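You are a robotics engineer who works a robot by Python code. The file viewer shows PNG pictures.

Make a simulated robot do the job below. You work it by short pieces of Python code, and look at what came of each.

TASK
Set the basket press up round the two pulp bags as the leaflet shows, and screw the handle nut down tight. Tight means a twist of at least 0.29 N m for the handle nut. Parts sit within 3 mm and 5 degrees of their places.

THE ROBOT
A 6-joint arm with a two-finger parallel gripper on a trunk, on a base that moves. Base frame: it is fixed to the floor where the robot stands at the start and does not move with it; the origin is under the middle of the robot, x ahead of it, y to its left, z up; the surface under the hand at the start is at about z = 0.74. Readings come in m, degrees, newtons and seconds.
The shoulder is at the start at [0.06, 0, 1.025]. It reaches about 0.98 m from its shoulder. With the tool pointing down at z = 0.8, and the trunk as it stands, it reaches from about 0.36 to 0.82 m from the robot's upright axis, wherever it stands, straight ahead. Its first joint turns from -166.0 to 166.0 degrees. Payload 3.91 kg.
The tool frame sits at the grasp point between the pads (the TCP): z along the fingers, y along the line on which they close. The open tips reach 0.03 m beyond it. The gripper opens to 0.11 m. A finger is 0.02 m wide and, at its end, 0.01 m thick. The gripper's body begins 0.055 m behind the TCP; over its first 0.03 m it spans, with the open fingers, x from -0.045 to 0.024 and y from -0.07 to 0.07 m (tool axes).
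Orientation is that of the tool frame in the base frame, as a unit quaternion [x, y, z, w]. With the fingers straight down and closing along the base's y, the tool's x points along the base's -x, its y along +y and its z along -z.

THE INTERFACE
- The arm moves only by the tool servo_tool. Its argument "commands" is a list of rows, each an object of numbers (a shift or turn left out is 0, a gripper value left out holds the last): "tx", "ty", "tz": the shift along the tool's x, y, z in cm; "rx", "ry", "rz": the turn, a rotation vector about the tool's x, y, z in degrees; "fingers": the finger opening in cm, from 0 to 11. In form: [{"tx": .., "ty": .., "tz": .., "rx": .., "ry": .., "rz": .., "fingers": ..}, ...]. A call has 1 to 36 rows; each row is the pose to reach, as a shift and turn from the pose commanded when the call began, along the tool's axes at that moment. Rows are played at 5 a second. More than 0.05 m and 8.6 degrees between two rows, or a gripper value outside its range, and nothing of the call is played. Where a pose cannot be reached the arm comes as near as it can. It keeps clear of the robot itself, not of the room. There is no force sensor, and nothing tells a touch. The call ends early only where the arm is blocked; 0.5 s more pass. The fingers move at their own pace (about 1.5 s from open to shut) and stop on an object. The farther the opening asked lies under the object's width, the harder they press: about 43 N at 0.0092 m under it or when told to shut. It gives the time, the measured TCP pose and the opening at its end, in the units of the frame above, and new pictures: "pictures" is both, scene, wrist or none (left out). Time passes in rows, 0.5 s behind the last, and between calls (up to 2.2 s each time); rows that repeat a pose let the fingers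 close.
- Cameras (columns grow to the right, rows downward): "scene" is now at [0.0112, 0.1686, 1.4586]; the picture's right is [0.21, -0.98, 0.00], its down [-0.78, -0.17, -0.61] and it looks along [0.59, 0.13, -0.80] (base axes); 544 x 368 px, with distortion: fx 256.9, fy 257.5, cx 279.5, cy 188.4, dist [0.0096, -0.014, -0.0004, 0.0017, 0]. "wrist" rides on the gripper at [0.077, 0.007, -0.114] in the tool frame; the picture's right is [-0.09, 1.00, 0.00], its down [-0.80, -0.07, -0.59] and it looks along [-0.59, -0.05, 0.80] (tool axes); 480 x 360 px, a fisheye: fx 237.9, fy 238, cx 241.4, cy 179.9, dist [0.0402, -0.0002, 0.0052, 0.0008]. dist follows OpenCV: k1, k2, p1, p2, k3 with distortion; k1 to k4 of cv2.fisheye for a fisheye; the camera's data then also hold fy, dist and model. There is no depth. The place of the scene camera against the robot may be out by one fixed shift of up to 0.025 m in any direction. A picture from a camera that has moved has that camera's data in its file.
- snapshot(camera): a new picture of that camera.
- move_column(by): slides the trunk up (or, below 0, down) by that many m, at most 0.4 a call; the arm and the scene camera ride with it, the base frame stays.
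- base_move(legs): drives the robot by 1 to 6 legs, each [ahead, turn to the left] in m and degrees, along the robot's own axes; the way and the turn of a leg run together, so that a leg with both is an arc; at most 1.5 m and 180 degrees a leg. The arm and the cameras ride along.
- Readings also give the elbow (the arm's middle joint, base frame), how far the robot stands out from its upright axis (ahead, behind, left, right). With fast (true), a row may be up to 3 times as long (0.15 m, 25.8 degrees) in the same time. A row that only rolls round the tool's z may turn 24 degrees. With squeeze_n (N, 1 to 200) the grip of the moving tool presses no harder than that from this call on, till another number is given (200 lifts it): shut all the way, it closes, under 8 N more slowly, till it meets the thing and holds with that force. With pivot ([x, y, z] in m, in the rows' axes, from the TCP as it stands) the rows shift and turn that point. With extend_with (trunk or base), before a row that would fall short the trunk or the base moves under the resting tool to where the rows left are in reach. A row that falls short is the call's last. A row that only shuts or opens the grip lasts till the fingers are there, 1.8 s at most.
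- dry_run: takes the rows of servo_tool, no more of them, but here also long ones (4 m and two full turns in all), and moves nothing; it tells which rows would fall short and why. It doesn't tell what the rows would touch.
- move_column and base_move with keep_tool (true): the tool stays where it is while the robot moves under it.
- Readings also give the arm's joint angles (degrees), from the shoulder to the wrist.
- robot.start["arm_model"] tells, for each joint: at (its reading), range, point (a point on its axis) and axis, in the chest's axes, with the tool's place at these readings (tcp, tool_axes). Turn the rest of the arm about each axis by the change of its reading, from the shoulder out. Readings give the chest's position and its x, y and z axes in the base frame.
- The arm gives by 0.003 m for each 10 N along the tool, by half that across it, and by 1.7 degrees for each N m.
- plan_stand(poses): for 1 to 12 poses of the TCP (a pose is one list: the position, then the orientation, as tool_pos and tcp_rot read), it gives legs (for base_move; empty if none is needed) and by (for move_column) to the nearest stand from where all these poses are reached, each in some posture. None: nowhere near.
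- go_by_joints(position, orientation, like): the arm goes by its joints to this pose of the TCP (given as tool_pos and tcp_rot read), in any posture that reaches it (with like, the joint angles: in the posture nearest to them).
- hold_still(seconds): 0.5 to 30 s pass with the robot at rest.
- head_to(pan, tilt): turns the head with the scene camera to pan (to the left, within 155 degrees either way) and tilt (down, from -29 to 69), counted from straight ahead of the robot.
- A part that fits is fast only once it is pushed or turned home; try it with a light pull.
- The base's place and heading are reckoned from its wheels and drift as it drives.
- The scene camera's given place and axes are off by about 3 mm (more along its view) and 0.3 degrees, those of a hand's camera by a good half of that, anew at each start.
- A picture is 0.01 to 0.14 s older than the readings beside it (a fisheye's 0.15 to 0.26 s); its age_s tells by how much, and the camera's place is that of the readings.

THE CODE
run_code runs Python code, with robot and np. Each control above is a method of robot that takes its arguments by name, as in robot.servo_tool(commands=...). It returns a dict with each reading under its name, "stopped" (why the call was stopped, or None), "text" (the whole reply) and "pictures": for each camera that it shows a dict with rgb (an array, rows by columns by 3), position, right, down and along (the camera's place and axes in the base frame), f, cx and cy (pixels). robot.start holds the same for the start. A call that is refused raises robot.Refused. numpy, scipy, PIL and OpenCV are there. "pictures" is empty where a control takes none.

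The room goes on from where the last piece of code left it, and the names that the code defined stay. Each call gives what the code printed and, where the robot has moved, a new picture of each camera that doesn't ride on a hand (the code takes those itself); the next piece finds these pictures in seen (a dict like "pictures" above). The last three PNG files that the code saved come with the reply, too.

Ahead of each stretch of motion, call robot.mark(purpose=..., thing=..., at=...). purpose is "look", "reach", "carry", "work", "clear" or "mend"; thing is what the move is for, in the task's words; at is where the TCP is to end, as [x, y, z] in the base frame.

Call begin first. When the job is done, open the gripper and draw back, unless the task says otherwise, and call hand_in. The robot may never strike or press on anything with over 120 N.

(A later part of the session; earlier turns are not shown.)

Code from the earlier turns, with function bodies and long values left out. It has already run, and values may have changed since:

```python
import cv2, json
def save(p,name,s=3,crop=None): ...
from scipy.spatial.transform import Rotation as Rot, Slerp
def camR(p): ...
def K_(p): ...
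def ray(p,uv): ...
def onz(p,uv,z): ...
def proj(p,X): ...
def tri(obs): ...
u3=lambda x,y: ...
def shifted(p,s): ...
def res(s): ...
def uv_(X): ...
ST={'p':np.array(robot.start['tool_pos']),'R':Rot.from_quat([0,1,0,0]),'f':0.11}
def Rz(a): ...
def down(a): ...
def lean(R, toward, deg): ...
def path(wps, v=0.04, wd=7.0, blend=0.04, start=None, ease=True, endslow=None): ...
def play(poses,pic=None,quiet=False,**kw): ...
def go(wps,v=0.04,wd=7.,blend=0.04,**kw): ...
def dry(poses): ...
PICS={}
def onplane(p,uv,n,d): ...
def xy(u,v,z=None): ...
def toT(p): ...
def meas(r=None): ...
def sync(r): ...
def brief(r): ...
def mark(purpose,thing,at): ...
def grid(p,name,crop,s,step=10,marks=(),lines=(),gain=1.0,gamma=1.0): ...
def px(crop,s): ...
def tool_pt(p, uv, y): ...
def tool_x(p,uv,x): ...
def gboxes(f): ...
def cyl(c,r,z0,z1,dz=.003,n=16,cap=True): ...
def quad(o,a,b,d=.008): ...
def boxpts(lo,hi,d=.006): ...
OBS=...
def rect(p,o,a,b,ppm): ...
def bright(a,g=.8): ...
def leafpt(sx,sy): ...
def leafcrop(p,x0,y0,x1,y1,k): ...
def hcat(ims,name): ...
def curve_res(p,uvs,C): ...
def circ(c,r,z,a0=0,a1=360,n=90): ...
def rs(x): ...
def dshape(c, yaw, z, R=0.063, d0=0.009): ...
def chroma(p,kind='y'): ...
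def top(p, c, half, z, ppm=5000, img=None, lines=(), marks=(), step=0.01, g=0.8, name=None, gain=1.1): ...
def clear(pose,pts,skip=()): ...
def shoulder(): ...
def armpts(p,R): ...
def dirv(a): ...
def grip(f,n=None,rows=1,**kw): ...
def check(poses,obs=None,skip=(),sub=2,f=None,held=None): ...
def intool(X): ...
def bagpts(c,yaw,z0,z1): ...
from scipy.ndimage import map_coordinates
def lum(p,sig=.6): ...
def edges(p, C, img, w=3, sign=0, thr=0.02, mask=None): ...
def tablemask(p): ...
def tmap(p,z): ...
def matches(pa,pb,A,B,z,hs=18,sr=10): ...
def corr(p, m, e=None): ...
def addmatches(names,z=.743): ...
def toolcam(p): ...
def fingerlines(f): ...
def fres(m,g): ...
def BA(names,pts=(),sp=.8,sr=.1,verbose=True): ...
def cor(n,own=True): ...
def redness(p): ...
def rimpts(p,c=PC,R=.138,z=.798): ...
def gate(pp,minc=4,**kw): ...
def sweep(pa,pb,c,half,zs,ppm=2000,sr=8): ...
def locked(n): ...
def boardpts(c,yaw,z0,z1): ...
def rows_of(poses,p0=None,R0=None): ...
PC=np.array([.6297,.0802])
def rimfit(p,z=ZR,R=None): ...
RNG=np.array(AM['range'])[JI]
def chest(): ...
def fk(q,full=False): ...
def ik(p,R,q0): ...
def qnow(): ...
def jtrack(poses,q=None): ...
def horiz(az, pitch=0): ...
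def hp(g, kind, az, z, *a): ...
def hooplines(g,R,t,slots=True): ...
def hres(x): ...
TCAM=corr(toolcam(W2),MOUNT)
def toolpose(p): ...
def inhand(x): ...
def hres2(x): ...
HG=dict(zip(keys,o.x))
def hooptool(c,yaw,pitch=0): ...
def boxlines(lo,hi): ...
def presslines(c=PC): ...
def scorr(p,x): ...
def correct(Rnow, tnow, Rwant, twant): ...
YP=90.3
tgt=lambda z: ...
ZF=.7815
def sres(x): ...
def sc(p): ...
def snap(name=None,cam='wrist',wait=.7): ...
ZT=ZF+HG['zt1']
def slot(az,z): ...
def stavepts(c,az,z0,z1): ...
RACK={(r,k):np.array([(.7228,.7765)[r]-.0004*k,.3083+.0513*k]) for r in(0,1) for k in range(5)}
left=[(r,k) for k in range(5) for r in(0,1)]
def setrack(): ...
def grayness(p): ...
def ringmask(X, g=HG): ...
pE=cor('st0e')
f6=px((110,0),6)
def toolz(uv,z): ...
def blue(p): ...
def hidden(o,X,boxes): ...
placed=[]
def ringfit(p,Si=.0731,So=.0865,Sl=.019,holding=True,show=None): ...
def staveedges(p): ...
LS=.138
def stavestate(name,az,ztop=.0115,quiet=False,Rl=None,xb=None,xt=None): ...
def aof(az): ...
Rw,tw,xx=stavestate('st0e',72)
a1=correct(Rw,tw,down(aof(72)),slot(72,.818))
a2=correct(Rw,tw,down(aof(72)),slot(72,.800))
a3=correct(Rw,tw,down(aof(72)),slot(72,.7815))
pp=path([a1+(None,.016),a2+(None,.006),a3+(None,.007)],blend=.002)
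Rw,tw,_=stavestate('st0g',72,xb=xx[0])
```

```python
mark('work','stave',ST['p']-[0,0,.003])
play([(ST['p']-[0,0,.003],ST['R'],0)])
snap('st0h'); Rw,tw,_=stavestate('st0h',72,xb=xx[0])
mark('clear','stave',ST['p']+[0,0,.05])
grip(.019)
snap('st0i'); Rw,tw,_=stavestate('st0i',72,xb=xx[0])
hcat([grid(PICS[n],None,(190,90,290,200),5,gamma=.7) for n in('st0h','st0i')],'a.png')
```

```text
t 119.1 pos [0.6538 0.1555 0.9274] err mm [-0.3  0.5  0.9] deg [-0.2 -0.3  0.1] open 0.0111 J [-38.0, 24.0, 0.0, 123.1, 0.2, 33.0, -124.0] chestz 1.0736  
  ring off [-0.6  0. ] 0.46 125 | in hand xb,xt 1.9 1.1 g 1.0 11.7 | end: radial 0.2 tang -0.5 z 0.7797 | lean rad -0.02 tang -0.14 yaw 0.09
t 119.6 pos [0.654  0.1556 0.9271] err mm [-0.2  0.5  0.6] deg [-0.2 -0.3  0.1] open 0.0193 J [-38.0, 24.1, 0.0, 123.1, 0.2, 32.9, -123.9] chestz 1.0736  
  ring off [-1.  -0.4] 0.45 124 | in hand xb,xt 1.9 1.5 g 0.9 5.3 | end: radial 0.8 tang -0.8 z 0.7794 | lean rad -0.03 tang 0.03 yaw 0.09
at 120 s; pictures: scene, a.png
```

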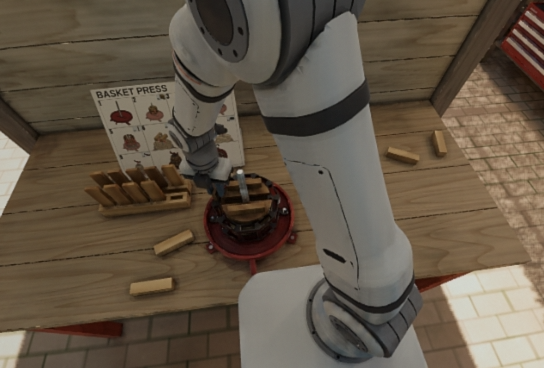

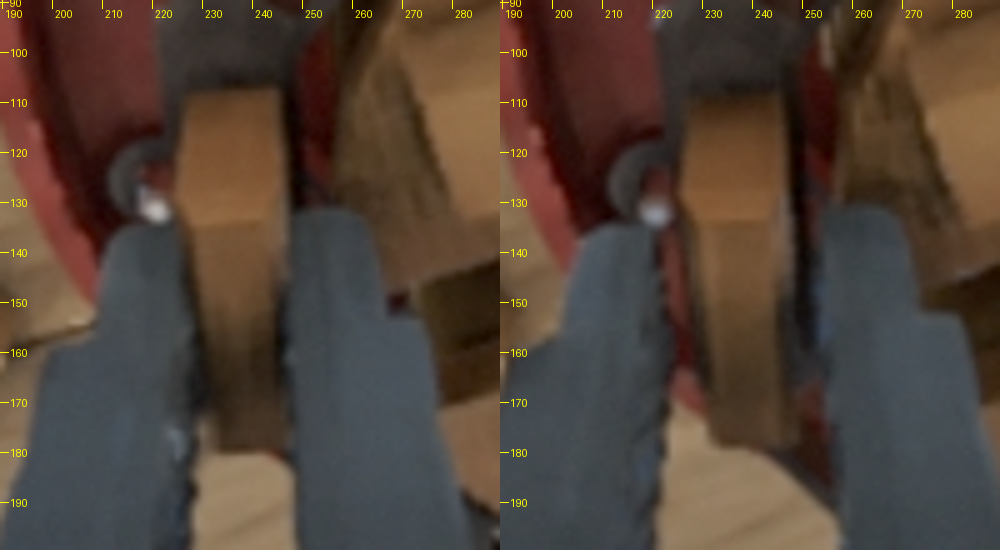

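```python
LS=.135; placed=[72]
def setplaced(): OBS['placed']=np.concatenate([stavepts(slot(a,0),a,.882,.9165) for a in placed])
setplaced()
def vcam(beta):
    q=dict(TCAM); M=Rot.from_euler('y',-beta,degrees=True)
    for k in('position','right','down','along'): q[k]=M.apply(TCAM[k])
    return q
def staveedges(p,x0=0,beta=0,ztop=.0115):
    a=cv2.GaussianBlur(p['rgb'].astype(np.float32),(0,0),.5); out=[]; C=vcam(beta)
    for z,xs in((ztop+LS-.001,x0+np.arange(.010,.027,.0002)),(ztop,x0+np.arange(-.022,-.009,.0002))):
        V=0
        for y in np.linspace(-.003,.003,5):
            q=proj(C,np.c_[xs,np.full(len(xs),y),np.full(len(xs),z)]); V=V+np.stack([map_coordinates(a[...,c],[q[:,1],q[:,0]],order=1) for c in range(3)],1)/5
        g=np.linalg.norm(np.gradient(V,axis=0),axis=1); g=np.convolve(g,np.ones(5)/5,'same'); i=g.argmax(); w=np.maximum(g-.6*g[i],0)*(np.abs(np.arange(len(g))-i)<9)
        out+=[float(xs@w/w.sum()),round(float(g[i]),1)]
    return out
CUR={}
def stavestate(name,xb=None,xt=None,off=None):
    az,x0,beta,ztop=CUR['az'],CUR['x0'],CUR['beta'],CUR['ztop']
    p=cor(name); tp,tR=toolpose(p); o_,sc_,n=ringfit(p,.0737,.0859,.0182); off=o_ if off is None else np.array(off); tV=tR*Rot.from_euler('y',beta,degrees=True)
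    e=staveedges(p,x0,beta,ztop); xb=e[0]-.0178 if xb is None else xb; xt_=e[2]+.0158; xt=xt_ if xt is None else xt
    Rw=tV*Rot.from_euler('y',np.arctan2(xb-xt,.134)); tw=tp+tV.apply([xb,-.0003,ztop+LS])-np.r_[off,0]
    d=tw-slot(az,0); ax=Rw.apply([0,0,1]); er,et=dirv(az),dirv(az+90); yw=(np.degrees(np.arctan2(*Rw.apply([1,0,0])[[1,0]]))-aof(az)+180)%360-180
    print('  ring',np.round(o_*1000,1),round(sc_,2),n,'| xb %.1f xt %.1f'%(xb*1000,xt_*1000),'g',e[1],e[3],'| end rad %.1f tang %.1f z %.4f | lean %.2f %.2f yaw %.2f'%(d@er*1000,d@et*1000,tw[2],np.degrees(ax@er),np.degrees(ax@et),yw))
    CUR.update(Rw=Rw,tw=tw,seen=(xb,xt_),q=(sc_,n,e[1],e[3]),res=(d@er,d@et)); return Rw,tw
def reachok(pp):
    Q=jtrack(pp); return (Q>RNG[:,0]+.5).all() and (Q<RNG[:,1]-.3).all() and Q[:,2].min()>14
def best(cands,minc,**kw):
    for w,bl in cands:
        pp=path(w,blend=bl,v=.046,wd=8.2)
        if not reachok(pp): print('   (candidate out of reach)'); continue
        c=check(pp,**kw)
        if all(v[0]>=minc.get(k,8) for k,v in c.items()): return pp
        print('   (candidate too close)',c)
    raise RuntimeError('no path')
def fetch(key,az,x0=0,beta=0):
    c=RACK[key]; Rg=lean(down(270),270,beta); G=np.r_[c+[.001,-.0015+x0],.892]; P0=ST['p'].copy(); R0=ST['R']
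    def mid(t): return R0*Rot.from_rotvec((R0.inv()*Rg).as_rotvec()*t)
    up=P0+[0,0,.045]; cands=[]
    for h in(.985,1.02,1.06,1.085):
        m=up+(G-up)*.45; m[2]=h
        cands.append(([(up if h<1.0 else np.r_[up[:2],h-.01],None,None,.03),(m,mid(.55),.024),(G+[0,0,.055],Rg,.024),(G,Rg,.024,.02)],[.014 if h<1.0 else .03,.08,.02]))
    pp=best(cands,{'board1':.3,'board2':.3,'placed':1.5,'staves':3},obs=['spindle','board1','board2','placed','leaflet','staves'])
    assert dry(pp).startswith('every')
    mark('reach','stave',G); play(pp); r=grip(0.0,20)
    assert .009<r['opening']<.013
    CUR.clear(); CUR.update(az=az,x0=x0,beta=beta,key=key,G=G,Rg=Rg); n='g%d'%az; snap(n)
    CUR['ztop']=float(toolpose(cor(n))[0][2]+meas()[0][2])/2-.881; print('  ztop',round(CUR['ztop'],4))
def carry():
    az,x0,beta,key,G=[CUR[k] for k in('az','x0','beta','key','G')]
    HS=intool(stavepts(RACK[key],0,.746,.881)); left.remove(key); setrack()
    a=aof(az); RP=lean(down(a),a,beta); H=slot(az,.891+LS+CUR['ztop'])-x0*dirv(a); R0=ST['R']
    def mid(t): return R0*Rot.from_rotvec((R0.inv()*RP).as_rotvec()*t)
    lift=(G+[0,-.002,.055],None,None,.028); over=(H+[0,0,.042],RP); end=(H,RP,None,.018); v1=G+[-.025,-.05,.165]
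    cands=[([lift,(v1,mid(.2)),over,end],[.018,.06,.014])]
    azs=(az+180)%360-180
    for va in ([azs+50] if -100<azs<60 else [(az%360)-50]):
        cands.append(([lift,(v1,mid(.15)),(np.r_[PC+.095*dirv(va)[:2],1.09],mid(.75)),over,end],[.018,.06,.04,.014]))
    pp=best(cands,{'held/board1':3,'held/board2':3,'held/placed':5,'held/hoop':5,'held/spindle':25},f=.012,held=HS,obs=['spindle','board1','board2','placed','hoop','leaflet']+(['staves'] if left else []))
    assert dry(pp).startswith('every')
    mark('carry','stave',H-[0,0,.11]); play(pp); n='h%d'%az; snap(n); stavestate(n); CUR['xx']=CUR['seen']
def enter():
    az=CUR['az']; W=down(aof(az)); Rw,tw=CUR['Rw'],CUR['tw']
    play(path([correct(Rw,tw,W,slot(az,.886))+(None,.005),correct(Rw,tw,W,slot(az,.868))+(None,.007)],blend=.001))
    n='e%d'%az; snap(n); stavestate(n,*CUR['xx'])
def home():
    az=CUR['az']; W=down(aof(az)); Rw,tw=CUR['Rw'],CUR['tw']
    pp=path([correct(Rw,tw,W,slot(az,z))+(None,v) for z,v in((.818,.018),(.800,.007),(.7805,.009))],blend=.002)
    c=check(pp,f=.012,obs=['spindle','board1','board2','placed']); assert all(v[0]>2 for v in c.values()),c
    play(pp); n='f%d'%az; snap(n); stavestate(n,*CUR['xx'])
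def letgo():
    az=CUR['az']; mark('clear','stave',ST['p']+[0,0,.045])
    play([(ST['p']+.001*dirv(az),ST['R'],.018)]); placed.append(az); setplaced(); snap('r%d'%az)
def view(names,name='a.png'): hcat([grid(PICS[n],None,(175,45,305,215),3,gamma=.7,step=20) for n in names],name)
fetch((1,0),36,x0=-.008); carry(); view(['g36','h36'])
```

```text
t 122.9 pos [0.7785 0.3004 0.8923] err mm [1.  1.6 0.3] deg [-0.2  0.   0.2] open 0.023 J [-41.3, 47.1, 0.0, 85.2, -0.1, 47.9, -48.2] chestz 1.0736  
t 124.1 pos [0.7781 0.3002 0.8933] err mm [0.6 1.4 1.3] deg [-0.1  0.1  0.2] open 0.011 J [-41.3, 47.1, 0.0, 85.1, 0.0, 48.1, -48.3] chestz 1.0736  
  ztop 0.0119
t 126.9 pos [0.6981 0.1229 1.0377] err mm [-0.7  1.9 -0.2] deg [-0.2 -0.  -0.1] open 0.0109 J [-31.1, 14.7, 0.0, 115.0, 0.0, 50.5, -94.5] chestz 1.0736  
  ring [2. 1.] 0.39 182 | xb -7.8 xt -8.4 g 9.6 14.3 | end rad -1.1 tang 2.6 z 0.8916 | lean -0.14 -0.25 yaw -0.10
at 127 s; pictures: scene, a.png
```

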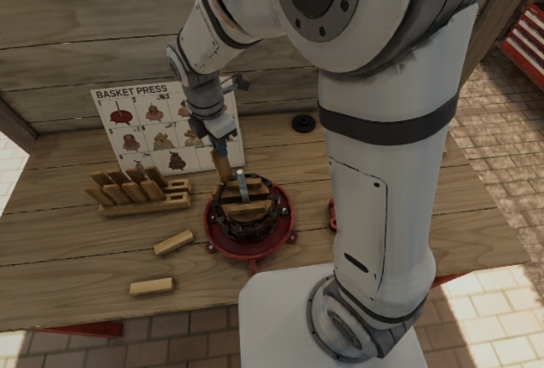

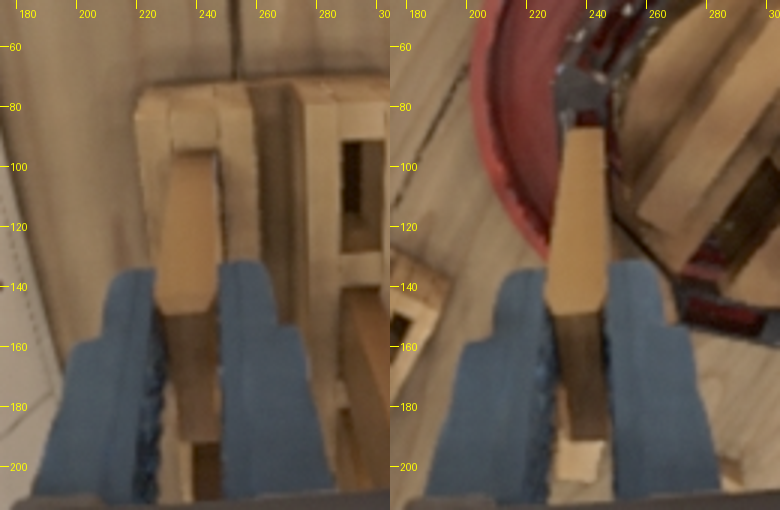

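```python
def noslip(tol=.0009): return abs(CUR['seen'][1]-CUR['xx'][1])<tol
def insert():
    sc_,n,gb,gt=CUR['q']; assert sc_>.25 and n>40 and gb>3.5 and gt>3,('weak fit',CUR['q'])
    assert abs(CUR['xx'][0]-CUR['xx'][1])<.004 and max(map(abs,CUR['res']))<.006
    enter(); assert noslip(),'slipped at the top ring'
    assert max(map(abs,CUR['res']))<.0022,'off in the top ring'
    home(); assert noslip(.0016),'slipped on the way down'
    assert CUR['tw'][2]<.7845,'not down'
    letgo()
insert(); view(['e36','f36','r36'])
```

```text
t 128.5 pos [0.7007 0.1189 1.0152] err mm [-0.6  0.1  0.9] deg [0.2 0.1 0.2] open 0.0109 J [-30.4, 16.6, 0.0, 116.6, 0.7, 46.7, -96.1] chestz 1.0736  
  ring [-0.5  0.8] 0.42 171 | xb -7.8 xt -8.4 g 7.7 15.5 | end rad 0.6 tang -0.6 z 0.8688 | lean 0.15 0.24 yaw 0.41
t 131.0 pos [0.7008 0.1211 0.9275] err mm [0.4 1.5 1.5] deg [ 0.  -0.3  0.1] open 0.0109 J [-30.9, 25.8, 0.0, 120.1, -0.2, 33.9, -94.5] chestz 1.0736  
  ring [-0.4 -0.2] 0.43 128 | xb -7.8 xt -8.4 g 0.9 3.6 | end rad 1.3 tang -0.5 z 0.7799 | lean 0.18 -0.42 yaw -0.10
t 131.7 pos [0.7018 0.1207 0.9259] err mm [ 0.7  0.5 -0.1] deg [-0.1 -0.3  0.1] open 0.018 J [-30.8, 25.9, 0.0, 120.0, -0.2, 34.0, -94.5] chestz 1.0736
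at 132 s; pictures: scene, a.png
```

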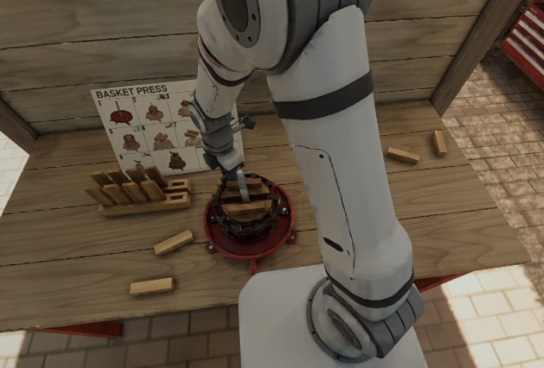

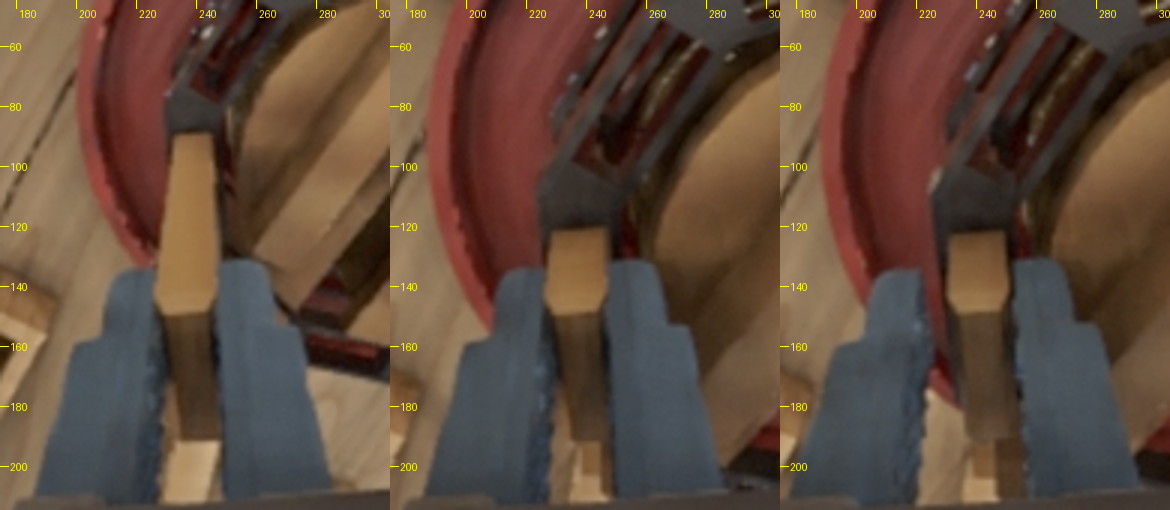

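```python
def letgo():
    az=CUR['az']; mark('clear','stave',ST['p']+[0,0,.045])
    play([(ST['p'],ST['R'],.018)]); placed.append(az); setplaced(); snap('r%d'%az)
import inspect
def fetch(key,az,x0=0,beta=0,nudge=(0,0,0)):
    c=RACK[key]; Rg=lean(down(270),270,beta); G=np.r_[c+[.0005,-.0015+x0],.892]; P0=ST['p'].copy(); R0=ST['R']
    def mid(t): return R0*Rot.from_rotvec((R0.inv()*Rg).as_rotvec()*t)
    up=P0+[0,0,.05]+nudge; cands=[]; pre=[(P0+nudge+np.array([0,0,.006]),None,None,.01)] if np.any(nudge) else []
    for h in(.99,1.02,1.06,1.085):
        m=up+(G-up)*.45; m[2]=h
        cands.append((pre+[(up if h<1.0 else np.r_[up[:2],h-.01],None,None,.025),(m,mid(.55),.024),(G+[0,0,.055],Rg,.024),(G,Rg,.024,.02)],[.002]*len(pre)+[.014 if h<1.0 else .03,.08,.02]))
    pp=best(cands,{'board1':.3,'board2':.3,'placed':.3,'staves':3},obs=['spindle','board1','board2','placed','leaflet','staves'])
    assert dry(pp).startswith('every')
    mark('reach','stave',G); play(pp,quiet=True); r=grip(0.0,20)
    assert .009<r['opening']<.013
    CUR.clear(); CUR.update(az=az,x0=x0,beta=beta,key=key,G=G,Rg=Rg); n='g%d'%az; snap(n)
    CUR['ztop']=float(toolpose(cor(n))[0][2]+meas()[0][2])/2-.881; print('  ztop',round(CUR['ztop'],4))
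fetch((0,1),0,nudge=-.001*dirv(36)); carry(); insert(); view(['g0','h0','f0','r0'])
```

```text
t 136.2 pos [0.7217 0.359  0.8934] err mm [-1.2  0.9  1.4] deg [ 0.3  0.  -0.2] open 0.0109 J [-48.8, 47.3, 0.0, 84.4, 0.2, 48.1, -40.6] chestz 1.0736  
  ztop 0.0128
t 139.2 pos [0.7087 0.0805 1.0398] err mm [-0.8 -0.1  1. ] deg [-0.3 -0.   0.1] open 0.0109 J [-25.9, 13.2, 0.0, 116.8, -0.3, 50.1, -63.7] chestz 1.0736  
  ring [1.9 0.3] 0.37 175 | xb 1.3 xt -0.0 g 6.2 16.7 | end rad -2.5 tang -0.3 z 0.8920 | lean 0.04 -0.88 yaw 0.19
t 140.6 pos [0.7119 0.0788 1.0158] err mm [-0.2  0.1  1. ] deg [-0.2 -0.1  0.3] open 0.0109 J [-25.1, 15.4, 0.0, 118.3, 0.9, 46.0, -65.2] chestz 1.0736  
  ring [ 1.7 -0.5] 0.36 181 | xb 1.3 xt -3.9 g 3.5 10.7 | end rad 1.0 tang 0.9 z 0.8675 | lean -0.02 0.07 yaw 0.09
Traceback (most recent call last):
  File "code78", line 19, in <module>
    fetch((0,1),0,nudge=-.001*dirv(36)); carry(); insert(); view(['g0','h0','f0','r0'])
                                                  ~~~~~~^^
  File "code77", line 6, in insert
    enter(); assert noslip(),'slipped at the top ring'
                    ~~~~~~^^
AssertionError: slipped at the top ring
at 141 s; pictures: scene
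```

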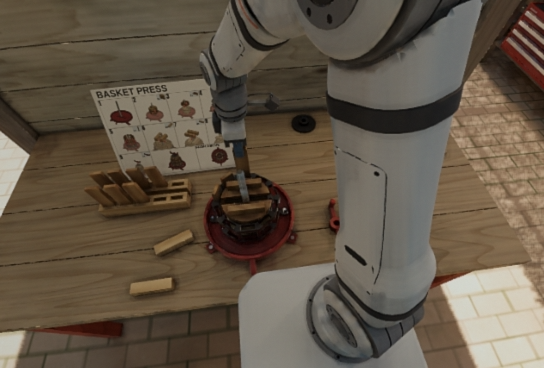

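```python
hcat([grid(PICS[n],None,(195,55,285,205),5,gamma=.7,step=20) for n in('g0','h0','e0')],'a.png')
```

```text
at 141 s; pictures: a.png
```

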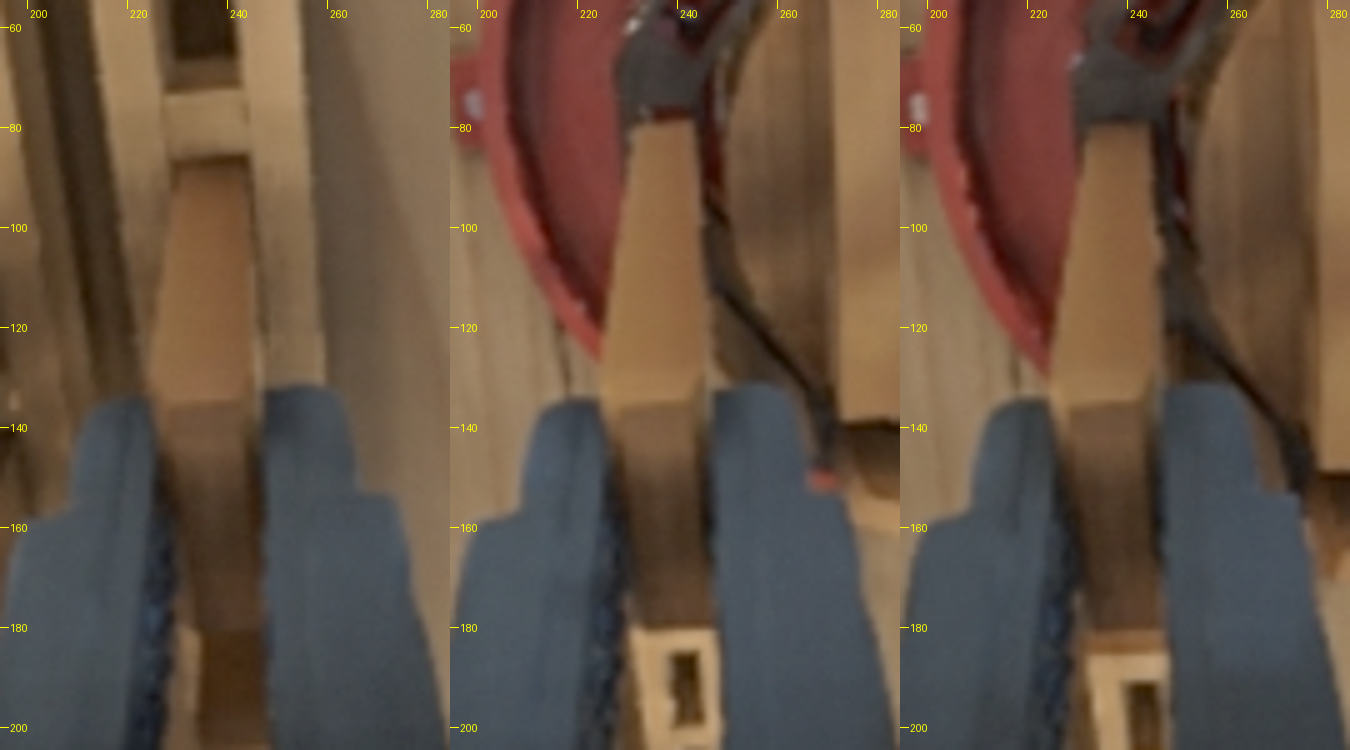

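```python
def edgenear(p,x,z,beta,w=.0025):
    a=cv2.GaussianBlur(p['rgb'].astype(np.float32),(0,0),.5); xs=x+np.arange(-w,w+1e-9,.0001); V=0; C=vcam(beta)
    for y in np.linspace(-.003,.003,5):
        q=proj(C,np.c_[xs,np.full(len(xs),y),np.full(len(xs),z)]); V=V+np.stack([map_coordinates(a[...,c],[q[:,1],q[:,0]],order=1) for c in range(3)],1)/5
    g=np.convolve(np.linalg.norm(np.gradient(V,axis=0),axis=1),np.ones(7)/7,'same')
    pk=[i for i in range(4,len(g)-4) if g[i]>=g[i-4:i+5].max() and g[i]>.5]
    return min((xs[i]-x for i in pk),key=abs) if pk else 1.
def noslip(tol=.0009):
    p=PICS[[k for k in PICS][-1]]; d=[edgenear(p,CUR['xx'][1]+s*.0158,CUR['ztop'],CUR['beta']) for s in(-1,1)]
    print('  top edges moved',np.round(np.array(d)*1000,1)); return min(map(abs,d))<tol
print(list(PICS)[-1],noslip())
home(); assert noslip(.0016) and CUR['tw'][2]<.7845
letgo()
_fetch=fetch
def fetch(*a,**k): _fetch(*a,**k); CUR['ztop']=.0118
fetch((1,1),-36,x0=.008); carry(); insert(); view(['r0','g-36','h-36','r-36'])
```

```text
top edges moved [-0.   0.6]
e0 True
t 142.7 pos [0.7115 0.0788 0.9284] err mm [0.3 0.8 0.6] deg [ 0.  -0.1 -0.2] open 0.0109 J [-25.1, 24.6, 0.0, 122.1, 1.4, 33.0, -65.3] chestz 1.0736  
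  ring [ 1.4 -0.3] 0.31 115 | xb 1.3 xt 0.0 g 0.6 5.9 | end rad 0.4 tang 0.7 z 0.7786 | lean -0.01 0.13 yaw -0.52
  top edges moved [0.1 0.6]
t 143.3 pos [0.711  0.0788 0.9273] err mm [-0.1  0.8 -0.5] deg [ 0.  -0.1 -0.2] open 0.0182 J [-24.9, 24.6, 0.0, 122.1, 1.4, 32.9, -65.5] chestz 1.0736  
t 147.9 pos [0.7757 0.3664 0.8914] err mm [-0.9  0.3 -0.6] deg [ 0.  -0.3 -0.3] open 0.011 J [-45.8, 52.6, 0.0, 73.7, -0.1, 53.4, -43.3] chestz 1.0736  
  ztop 0.0112
t 151.2 pos [0.6979 0.0407 1.0391] err mm [-1.2  0.6  1.3] deg [-0.2 -0.2  0.3] open 0.011 J [-21.4, 10.1, 0.0, 121.3, -0.2, 48.5, -32.4] chestz 1.0736  
  ring [0.5 0.8] 0.31 151 | xb 8.2 xt 7.0 g 5.2 11.6 | end rad -0.8 tang 0.6 z 0.8928 | lean 0.15 -0.56 yaw 0.30
t 152.7 pos [0.6989 0.0393 1.0151] err mm [-0.1  1.6  2. ] deg [-0.3  0.   0.1] open 0.011 J [-21.0, 12.2, 0.0, 123.3, 0.3, 44.2, -32.7] chestz 1.0736  
  ring [-0.1 -0.2] 0.31 146 | xb 8.2 xt 7.1 g 4.6 13.6 | end rad -1.0 tang 0.1 z 0.8680 | lean -0.01 -0.09 yaw -0.18
  top edges moved [0.1 0.7]
t 154.9 pos [0.7006 0.037  0.9264] err mm [1.  0.1 0.8] deg [-0.2  0.1 -0.2] open 0.011 J [-20.7, 22.2, 0.0, 126.9, 0.6, 30.6, -33.2] chestz 1.0736  
  ring [0.6 0.7] 0.34 116 | xb 8.2 xt 6.7 g 1.1 7.8 | end rad 1.3 tang 0.3 z 0.7803 | lean 0.01 -0.05 yaw -0.09
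  top edges moved [-0.4  0.7]
t 155.5 pos [0.7009 0.0372 0.9262] err mm [1.3 0.3 0.6] deg [-0.2  0.1 -0.2] open 0.0181 J [-20.8, 22.2, 0.0, 126.8, 0.6, 30.6, -33.2] chestz 1.0736
at 156 s; pictures: scene, a.png
```

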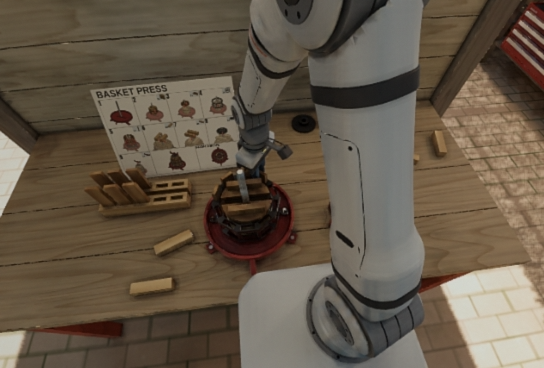

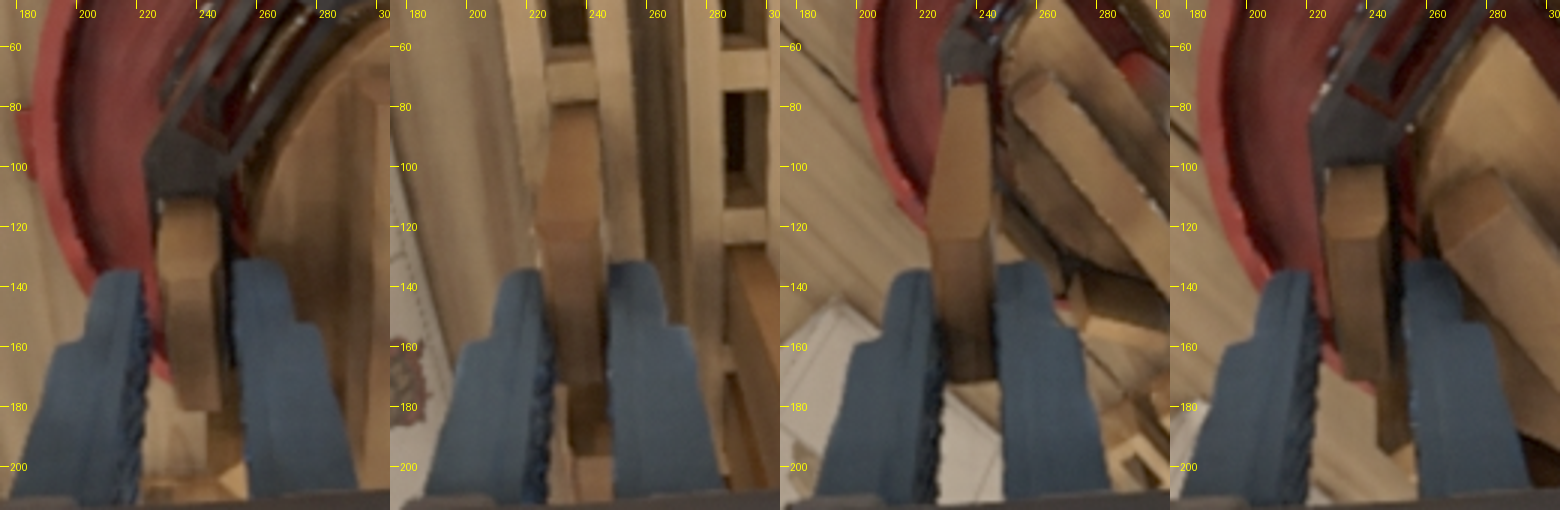

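```python
fetch((0,2),-72); carry(); insert()
fetch((1,2),108); carry(); insert(); view(['h-72','r-72','h108','r108'])
```

```text
t 160.3 pos [0.7218 0.4099 0.8926] err mm [-0.7  0.5  0.6] deg [-0. -0. -0.] open 0.0114 J [-51.8, 52.4, 0.0, 74.0, -0.1, 53.5, -37.4] chestz 1.0736  
  ztop 0.0122
   (candidate too close) {'spindle': (32.2, 'tip+', 11), 'held/spindle': (9.1, 11), 'held/board1': (5.9, 15), 'held/board2': (18.9, 15), 'held/placed': (6.9, 9), 'held/hoop': (10.3, 15), 'staves': (25.5, 'tip+', 0), 'held/staves': (16.5, 0)}
t 164.1 pos [0.6535 0.0049 1.0383] err mm [-1.3  0.4  0.5] deg [ 0.1 -0.   0. ] open 0.0114 J [-18.6, 3.4, 0.0, 130.1, 0.1, 46.3, 0.9] chestz 1.0736  
  ring [ 0.3 -1.5] 0.37 140 | xb -0.2 xt -1.2 g 3.1 9.5 | end rad -2.2 tang 1.9 z 0.8906 | lean -0.06 -0.37 yaw 0.02
Traceback (most recent call last):
  File "code81", line 2, in <module>
    fetch((0,2),-72); carry(); insert()
                               ~~~~~~^^
  File "code77", line 4, in insert
    sc_,n,gb,gt=CUR['q']; assert sc_>.25 and n>40 and gb>3.5 and gt>3,('weak fit',CUR['q'])
                                 ^^^^^^^^^^^^^^^^^^^^^^^^^^^^^^^^^^^^
AssertionError: ('weak fit', (0.3666759431362152, 140, 3.1, 9.5))
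at 164 s; pictures: scene
```

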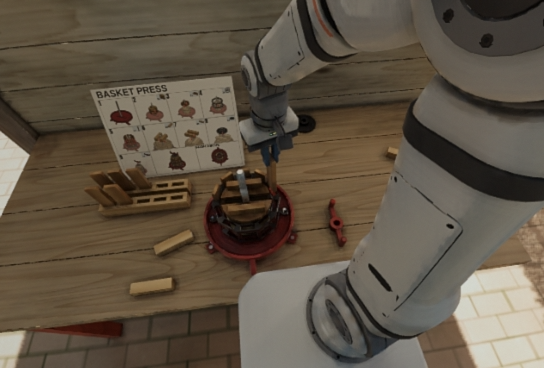

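```python
def overlay(n,name='a.png'):
    p=cor(n); tp,tR=toolpose(p); off=ringfit(p,.0737,.0859,.0182)[0]; tV=tR*Rot.from_euler('y',CUR['beta'],degrees=True); xb,xt=CUR['xx']; z=CUR['ztop']
    L=[tp+tV.apply([(xb+.0178,y,z+LS-.001) for y in(-.012,-.007)]),tp+tV.apply([(xb+.0178,y,z+LS-.001) for y in(.007,.012)]),tp+tV.apply([(xt-.0158,y,z) for y in(-.012,-.005)])]
    L+=[l for l in hooplines(HG,Rz(YP),np.r_[PC+off,ZF])[6:16]]
    grid(p,name,(195,20,335,200),5,gamma=.65,step=20,lines=L)
overlay('h-72')
```

```text
at 164 s; pictures: a.png
```

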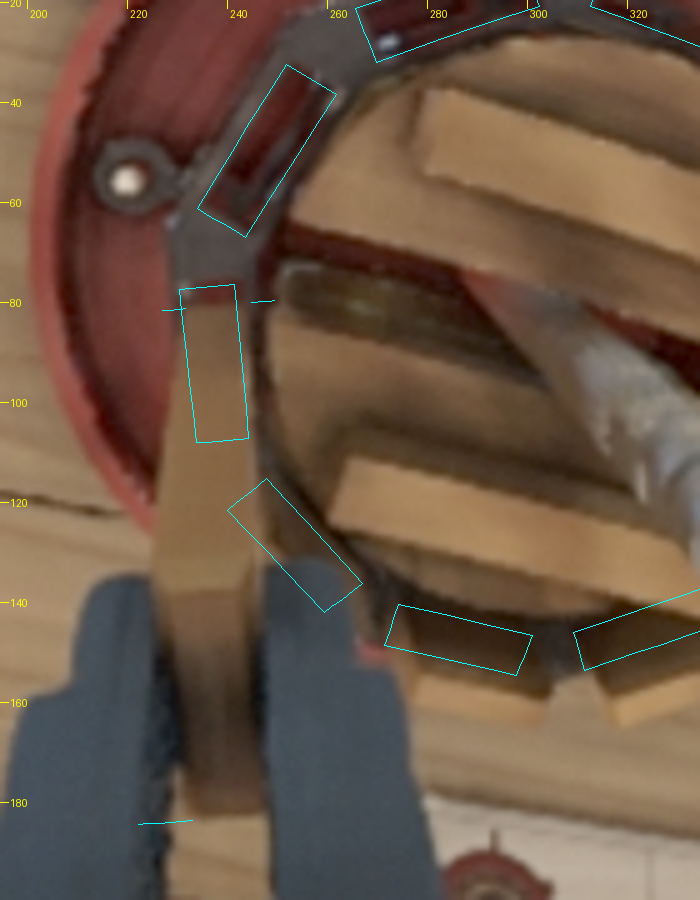

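```python
def insert():
    sc_,n,gb,gt=CUR['q']; assert sc_>.22 and n>40 and gb>2 and gt>3,('weak fit',CUR['q'])
    assert abs(CUR['xx'][0]-CUR['xx'][1])<.003 and max(map(abs,CUR['res']))<.006,'odd fit'
    enter(); assert noslip(),'slipped at the top ring'
    assert max(map(abs,CUR['res']))<.0022,'off in the top ring'
    home(); assert noslip(.0016),'slipped on the way down'
    assert CUR['tw'][2]<.7845,'not down'
    letgo()
insert()
fetch((1,2),108); carry(); insert(); view(['r-72','h108','r108'])
```

```text
t 165.5 pos [0.6527 0.0001 1.0168] err mm [ 0.1 -1.6  1.6] deg [ 0.1 -0.3  0.1] open 0.0114 J [-18.3, 5.0, 0.0, 132.5, -0.1, 41.7, 0.8] chestz 1.0736  
  ring [0.2 0.3] 0.42 136 | xb -0.2 xt -1.3 g 1.9 7.7 | end rad 1.0 tang -0.1 z 0.8698 | lean 0.01 0.37 yaw 0.08
  top edges moved [-0.1  0.8]
t 167.8 pos [0.6546 0.0043 0.9282] err mm [1.3 1.4 2.3] deg [-0.3 -0.1  0. ] open 0.0114 J [-18.7, 17.0, 0.0, 136.0, -0.6, 26.9, 1.7] chestz 1.0736  
  ring [ 0.6 -0.2] 0.35 120 | xb -0.2 xt -1.1 g 0.8 5.7 | end rad -0.1 tang -0.4 z 0.7806 | lean 0.32 -0.38 yaw 0.01
  top edges moved [-0.1  0.8]
t 168.6 pos [0.6529 0.0038 0.9269] err mm [-0.4  0.9  1. ] deg [-0.3 -0.1  0. ] open 0.0183 J [-18.8, 17.0, 0.0, 136.2, -0.6, 26.8, 1.8] chestz 1.0736  
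t 173.8 pos [0.7767 0.4122 0.8937] err mm [0.5 2.8 1.7] deg [-0. -0. -0.] open 0.0111 J [-48.2, 57.8, 0.0, 62.8, 0.0, 59.4, -41.0] chestz 1.0736  
  ztop 0.0123
t 177.3 pos [0.6037 0.1566 1.0394] err mm [-0.9  0.6  1.6] deg [-0.  -0.1  0. ] open 0.0111 J [-42.8, 7.9, 0.0, 124.3, -0.1, 47.7, 25.3] chestz 1.0736  
  ring [0.3 0.6] 0.39 117 | xb 1.5 xt 1.0 g 5.3 11.2 | end rad 1.2 tang 1.7 z 0.8920 | lean -0.07 -0.01 yaw 0.02
t 178.9 pos [0.6067 0.1561 1.0143] err mm [-0.   0.9  0.5] deg [-0.1 -0.3  0.1] open 0.0111 J [-42.4, 10.4, 0.0, 125.7, -0.1, 43.8, 24.9] chestz 1.0736  
  ring [0.  1.9] 0.4 115 | xb 1.5 xt 0.9 g 2.9 9.1 | end rad -0.8 tang -0.9 z 0.8679 | lean -0.03 0.09 yaw -0.05
  top edges moved [-0.1  0.5]
t 181.1 pos [0.604  0.1555 0.9275] err mm [-1.3  0.   1.1] deg [ 0.1 -0.2 -0.1] open 0.0111 J [-42.6, 20.4, 0.0, 129.8, -0.3, 29.5, 25.3] chestz 1.0736  
  ring [-0.7  1.2] 0.4 103 | xb 1.5 xt -4.6 g 0.9 3.0 | end rad -1.5 tang -0.6 z 0.7804 | lean -0.12 -0.09 yaw 0.00
  top edges moved [-0.4  0.5]
t 181.8 pos [0.605  0.1551 0.928 ] err mm [-0.3 -0.4  1.6] deg [ 0.1 -0.2 -0.1] open 0.0184 J [-42.6, 20.4, 0.0, 129.9, -0.3, 29.4, 25.2] chestz 1.0736
at 182 s; pictures: scene, a.png
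```

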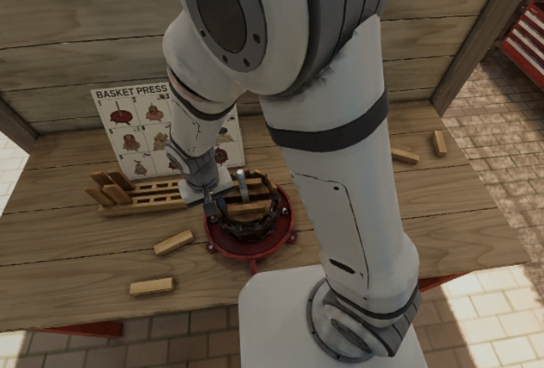

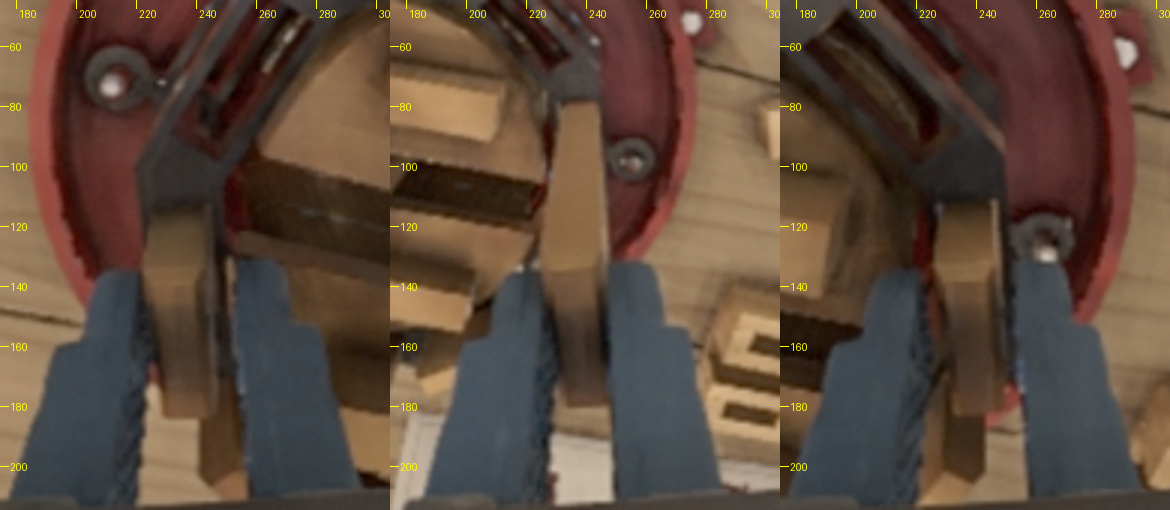

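```python
fetch((0,3),144,x0=-.008); carry(); insert()
fetch((1,3),180); carry(); insert(); view(['h144','r144','h180','r180'])
```

```text
t 186.5 pos [0.7206 0.4538 0.8928] err mm [-1.5  1.1  0.8] deg [ 0.2 -0.1 -0.1] open 0.0112 J [-54.0, 57.5, 0.0, 63.7, 0.0, 58.5, -35.3] chestz 1.0737  
  ztop 0.0119
t 189.8 pos [0.5613 0.1194 1.0382] err mm [ 1.  -0.9  0.4] deg [-0.2 -0.  -0. ] open 0.0111 J [-43.4, 0.8, 0.0, 133.0, -0.3, 46.3, -10.0] chestz 1.0736  
  ring [-1.6  0.9] 0.43 90 | xb -7.7 xt -8.6 g 6.7 7.1 | end rad -2.2 tang -0.8 z 0.8925 | lean -0.25 0.50 yaw 0.02
t 191.2 pos [0.5572 0.1194 1.0147] err mm [-0.5 -0.1  1.5] deg [-0.1 -0.4 -0.2] open 0.0112 J [-43.5, 2.7, 0.0, 135.7, 0.1, 40.8, -10.2] chestz 1.0736  
  ring [-1.4  0.2] 0.41 90 | xb -7.7 xt -8.9 g 4.2 3.0 | end rad 1.4 tang -1.0 z 0.8687 | lean -0.06 -0.40 yaw -0.05
  top edges moved [-0.1  0.5]
t 193.6 pos [0.5585 0.1193 0.9274] err mm [-0.5  0.7  2.3] deg [ 0.3 -0.3 -0.1] open 0.0109 J [-43.2, 14.9, 0.0, 139.6, 0.9, 25.0, -11.2] chestz 1.0736  
  ring [0.5 0.5] 0.45 90 | xb -7.7 xt -8.6 g 1.1 2.9 | end rad 1.0 tang -1.1 z 0.7815 | lean 0.25 -0.12 yaw -0.04
  top edges moved [0.2 0.6]
t 194.2 pos [0.5585 0.1192 0.9272] err mm [-0.5  0.6  2.1] deg [-0.2 -0.3 -0.1] open 0.0179 J [-43.4, 15.0, 0.0, 139.6, 0.1, 25.2, -10.3] chestz 1.0736  
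t 199.4 pos [0.7762 0.46   0.894 ] err mm [ 0.4 -0.7  2. ] deg [ 0.   0.2 -0. ] open 0.0111 J [-50.7, 65.0, 0.0, 47.9, 0.2, 67.1, -38.6] chestz 1.0736  
  ztop 0.013
t 203.1 pos [0.5504 0.0811 1.0377] err mm [ 0.5  1.3 -0.1] deg [-0.3 -0.  -0.1] open 0.0111 J [-39.4, -3.7, 0.0, 138.1, -0.3, 45.8, -50.1] chestz 1.0736  
  ring [-1.2  0.7] 0.4 60 | xb -0.7 xt -0.9 g 6.7 5.8 | end rad -1.2 tang -2.5 z 0.8912 | lean -0.04 0.37 yaw 0.08
t 204.6 pos [0.549  0.0771 1.0157] err mm [0.3 0.7 1.2] deg [ 0.1 -0.2 -0. ] open 0.0111 J [-38.5, -1.8, 0.0, 140.7, 0.5, 40.7, -51.5] chestz 1.0736  
  ring [-1.8  0. ] 0.41 60 | xb -0.7 xt -0.9 g 4.1 2.0 | end rad -0.4 tang -0.3 z 0.8679 | lean -0.17 -0.44 yaw 0.08
  top edges moved [-0.2  0.6]
t 206.8 pos [0.5489 0.0775 0.9293] err mm [0.  0.4 2.1] deg [ 0.2 -0.2  0.2] open 0.0111 J [-38.9, 11.3, 0.0, 145.2, 0.4, 23.4, -51.1] chestz 1.0737  
  ring [-1.4 -0.5] 0.38 60 | xb -0.7 xt -0.6 g 1.4 2.8 | end rad 0.3 tang -0.3 z 0.7828 | lean 0.09 -0.07 yaw -0.02
  top edges moved [0.6 0.6]
t 207.4 pos [0.5472 0.0773 0.9281] err mm [-1.6  0.2  0.9] deg [-0.3 -0.3  0.2] open 0.0181 J [-39.2, 11.4, 0.0, 145.2, -0.4, 23.6, -50.0] chestz 1.0736
at 207 s; pictures: scene, a.png
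```

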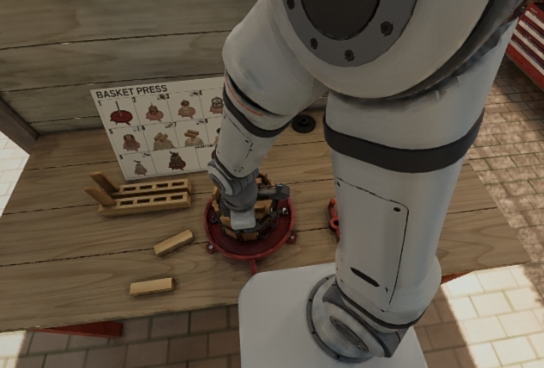

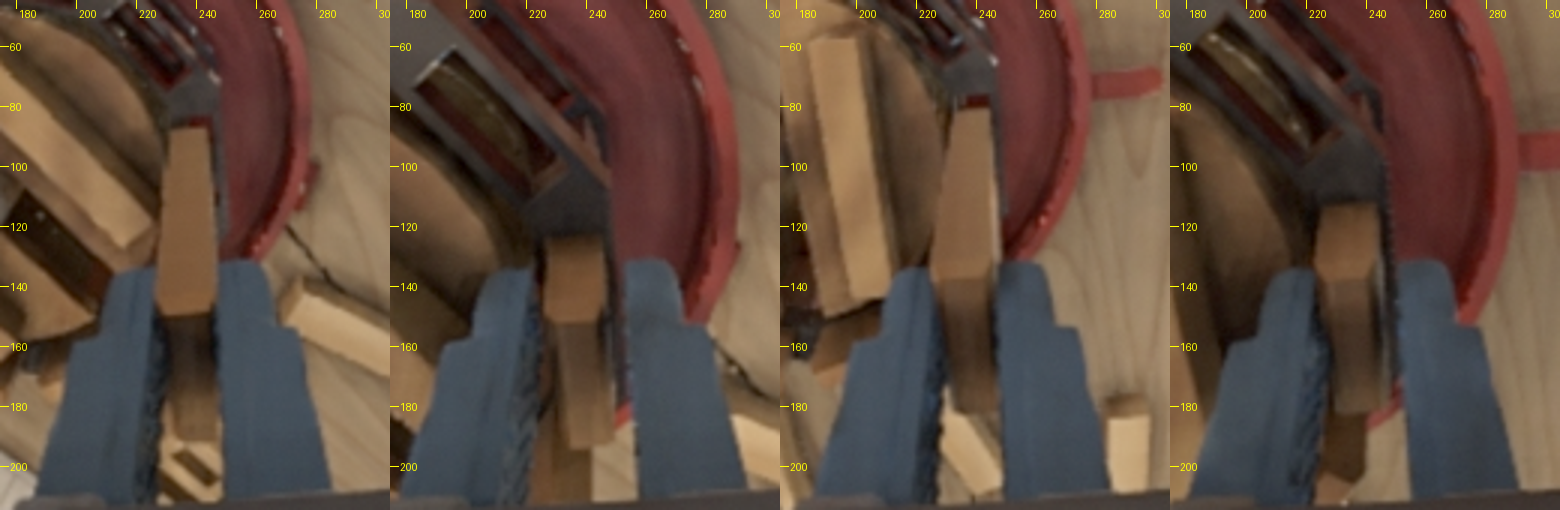

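```python
_ringfit=ringfit
def ringfit2(p,Si=.0737,So=.0859,Sl=.0182,pl=None,useslots=True):
    pl=placed if pl is None else pl
    tp,tR=toolpose(p); I=Rot.identity(); c3=np.r_[PC,0]
    boxes=[(tR,tp,(-.012,-.024,-.06),(.012,.024,.032)),(tR,tp,(-.1,-.06,-.1),(.024,.06,-.055)),(I,c3,(-.01,-.01,.8),(.01,.01,1.015)),(I,c3,(-.048,-.05,.88),(.048,.05,.917)),(I,c3,(-.06,-.03,.87),(.06,.03,.892))]
    tV=tR*Rot.from_euler('y',CUR['beta'],degrees=True); x0=CUR['x0']
    boxes+=[(tV,tp,(x0-.02,-.008,0),(x0+.021,.008,.148))]+[(Rz(a),slot(a,0),(-.0075,-.019,.8),(.0075,.019,.917)) for a in pl]
    P=[];N=[]
    for a in range(0,360,36):
        e=dirv(a+YP-90);t=dirv(a+YP);c=np.r_[PC,ZT]
        if (p['position']-c)@e<HG['Ao']:
            for s in np.linspace(-.027,.027,13): P+=[c+HG['Ao']*e+s*t];N+=[-e]
        if a in [x%360 for x in pl] or not useslots: continue
        for s in np.linspace(-.016,.016,9): P+=[c+So*e+s*t,c+Si*e+s*t];N+=[e,-e]
        for s in np.linspace(Si+.002,So-.002,6): P+=[c+s*e+Sl*t,c+s*e-Sl*t];N+=[t,-t]
    P=np.array(P);N=np.array(N);q=proj(p,P); k=~hidden(p['position'],P,boxes)&(q[:,1]>4)&(q[:,0]>4)&(q[:,0]<475); P=P[k];N=N[k]
    a_=cv2.GaussianBlur(p['rgb'].astype(np.float32),(0,0),.5); B=np.log((a_[...,2]+8)/(a_[...,0]+8))*2
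    def score(d):
        a=proj(p,P+d+N*.001);b=proj(p,P+d-N*.001)
        return np.clip(map_coordinates(B,[a[:,1],a[:,0]],order=1)-map_coordinates(B,[b[:,1],b[:,0]],order=1),-.5,.5).mean()
    g=np.arange(-.004,.00401,.00025); S=np.array([[score(np.array([x,y,0])) for y in g] for x in g])
    W=np.maximum(S-.88*S.max(),0); return np.array([(W.sum(1)@g)/W.sum(),(W.sum(0)@g)/W.sum()]),float(S.max()),len(P)
def spindletop(p,off=(0,0)):
    # offset of the spindle's bright top face in this picture
    img=np.log(cv2.GaussianBlur(p['rgb'].astype(np.float32).mean(2),(0,0),.5)+10); t=np.linspace(0,2*np.pi,24,endpoint=False); N=np.c_[np.cos(t),np.sin(t),0*t]; c=np.r_[PC,1.013]
    g=np.arange(-.004,.00401,.00025)
    def score(d):
        a=proj(p,c+d+N*.0047);b=proj(p,c+d+N*.0059)
        return np.abs(np.clip(map_coordinates(img,[a[:,1],a[:,0]],order=1)-map_coordinates(img,[b[:,1],b[:,0]],order=1),-.15,.15)).mean()
    S=np.array([[score(np.array([x,y,0])) for y in g] for x in g]); i,j=np.unravel_index(S.argmax(),S.shape); return np.array([g[i],g[j]])
order=list(placed); CUR.update(beta=0,x0=0)
for k,az in enumerate(order):
    if k<2: continue
    for pre in 'he':
        p=cor(pre+str(az)); placed=order[:k]; a=_ringfit(p,.0737,.0859,.0182); b=ringfit2(p,useslots=False); print(pre,az,np.round(a[0]*1000,1),np.round(b[0]*1000,1),round(b[1],2),b[2],np.round(spindletop(p)*1000,1))
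placed=order
```

```text
h 0 [1.9 0.3] [2.2 0.3] 0.31 56 [1.3 0.3]
e 0 [ 1.7 -0.5] [ 2.6 -0.6] 0.3 53 [2.  0.5]
h -36 [0.5 0.8] [ 1.  -1.2] 0.36 52 [0.  2.8]
e -36 [-0.1 -0.2] [ 0.3 -0.7] 0.32 50 [-0.5  0.3]
h -72 [ 0.3 -1.5] [ 0.4 -1.6] 0.4 46 [-0.2 -1. ]
e -72 [0.2 0.3] [ 0.1 -0.5] 0.36 44 [1.3 1. ]
h 108 [0.3 0.6] [-1.4  1.5] 0.42 31 [ 1.8 -0.5]
e 108 [0.  1.9] [-1.8  3.1] 0.39 31 [2.  0.5]
h 144 [-1.6  0.9] [-1.4  0.6] 0.35 21 [-0.5  0.5]
e 144 [-1.4  0.2] [-3.1 -0.2] 0.39 19 [0.5 0.3]
h 180 [-1.2  0.7] [-1.6  0.8] 0.41 19 [0.  1.3]
e 180 [-1.8  0. ] [-2.2  0.6] 0.3 6 [-1.2 -0.5]
at 207 s; pictures: none, as the robot has not moved
```

```python
def ringfit(p,Si=.0737,So=.0859,Sl=.0182):
    tp,tR=toolpose(p); I=Rot.identity(); c3=np.r_[PC,0]
    boxes=[(tR,tp,(-.012,-.024,-.06),(.012,.024,.032)),(tR,tp,(-.1,-.06,-.1),(.024,.06,-.055)),(I,c3,(-.01,-.01,.8),(.01,.01,1.015)),(I,c3,(-.048,-.05,.88),(.048,.05,.917)),(I,c3,(-.06,-.03,.87),(.06,.03,.892))]
    tV=tR*Rot.from_euler('y',CUR['beta'],degrees=True); x0=CUR['x0']
    boxes+=[(tV,tp,(x0-.02,-.008,0),(x0+.021,.008,.148))]+[(Rz(a),slot(a,0),(-.0075,-.019,.8),(.0075,.019,.917)) for a in placed]
    P=[];N=[]
    for a in range(0,360,36):
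        if a in [x%360 for x in placed]: continue
        e=dirv(a+YP-90);t=dirv(a+YP);c=np.r_[PC,ZT]
        for s in np.linspace(-.016,.016,9): P+=[c+So*e+s*t,c+Si*e+s*t];N+=[e,-e]
        for s in np.linspace(Si+.002,So-.002,6): P+=[c+s*e+Sl*t,c+s*e-Sl*t];N+=[t,-t]
    P=np.array(P);N=np.array(N);q=proj(p,P); k=~hidden(p['position'],P,boxes)&(q[:,1]>4)&(q[:,0]>4)&(q[:,0]<475); P=P[k];N=N[k]
    if len(P)<12: return np.zeros(2),0.,len(P)
    B=blue(p)
    def score(d):
        a=proj(p,P+d+N*.001);b=proj(p,P+d-N*.001)
        return np.clip(map_coordinates(B,[a[:,1],a[:,0]],order=1)-map_coordinates(B,[b[:,1],b[:,0]],order=1),-.5,.5).mean()
    g=np.arange(-.003,.00301,.00025); S=np.array([[score(np.array([x,y,0])) for y in g] for x in g])
    W=np.maximum(S-.85*S.max(),0); return np.array([(W.sum(1)@g)/W.sum(),(W.sum(0)@g)/W.sum()]),float(S.max()),len(P)
def overlay(n,name='a.png',off=None,crop=(140,10,290,200),s=5):
    p=cor(n); tp,tR=toolpose(p); off=ringfit(p)[0] if off is None else np.array(off); tV=tR*Rot.from_euler('y',CUR['beta'],degrees=True); xb,xt=CUR['xx']; z=CUR['ztop']
    L=[tp+tV.apply([(xb+.0178,y,z+LS-.001) for y in(-.012,-.007)]),tp+tV.apply([(xb+.0178,y,z+LS-.001) for y in(.007,.012)]),tp+tV.apply([(xt-.0158,y,z) for y in(-.01,.01)])]
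    HL=hooplines(HG,Rz(YP),np.r_[PC+off,ZF]); L+=HL[6:16]+[HL[0]]
    grid(p,name,crop,s,gamma=.65,step=20,lines=L)
fetch((1,4),216,x0=.005,beta=12); carry(); overlay('h216')
```

```text
t 212.4 pos [0.7751 0.518  0.8915] err mm [-0.3  1.  -0.5] deg [-0.1  0.  -0.2] open 0.0113 J [-51.5, 68.1, 0.0, 42.3, 8.5, 60.4, -41.4] chestz 1.0736  
  ztop 0.0116
   (candidate too close) {'held/spindle': (16.1, 14), 'held/board1': (34.7, 12), 'held/board2': (7.3, 18), 'held/placed': (9.8, 12), 'held/hoop': (10.2, 18), 'staves': (30.3, 'fin+', 0), 'held/staves': (21.7, 4)}
t 216.6 pos [0.5619 0.038  1.0394] err mm [-0.6  1.   1.6] deg [-0.2  0.3 -0.3] open 0.0112 J [-22.8, -4.7, 0.0, 139.8, 15.6, 48.9, -113.3] chestz 1.0736  
  ring [-1.6  0.2] 0.37 32 | xb 3.1 xt 3.1 g 8.5 10.5 | end rad -0.4 tang -5.1 z 0.8927 | lean 0.25 -0.07 yaw -0.12
at 217 s; pictures: scene, a.png
```

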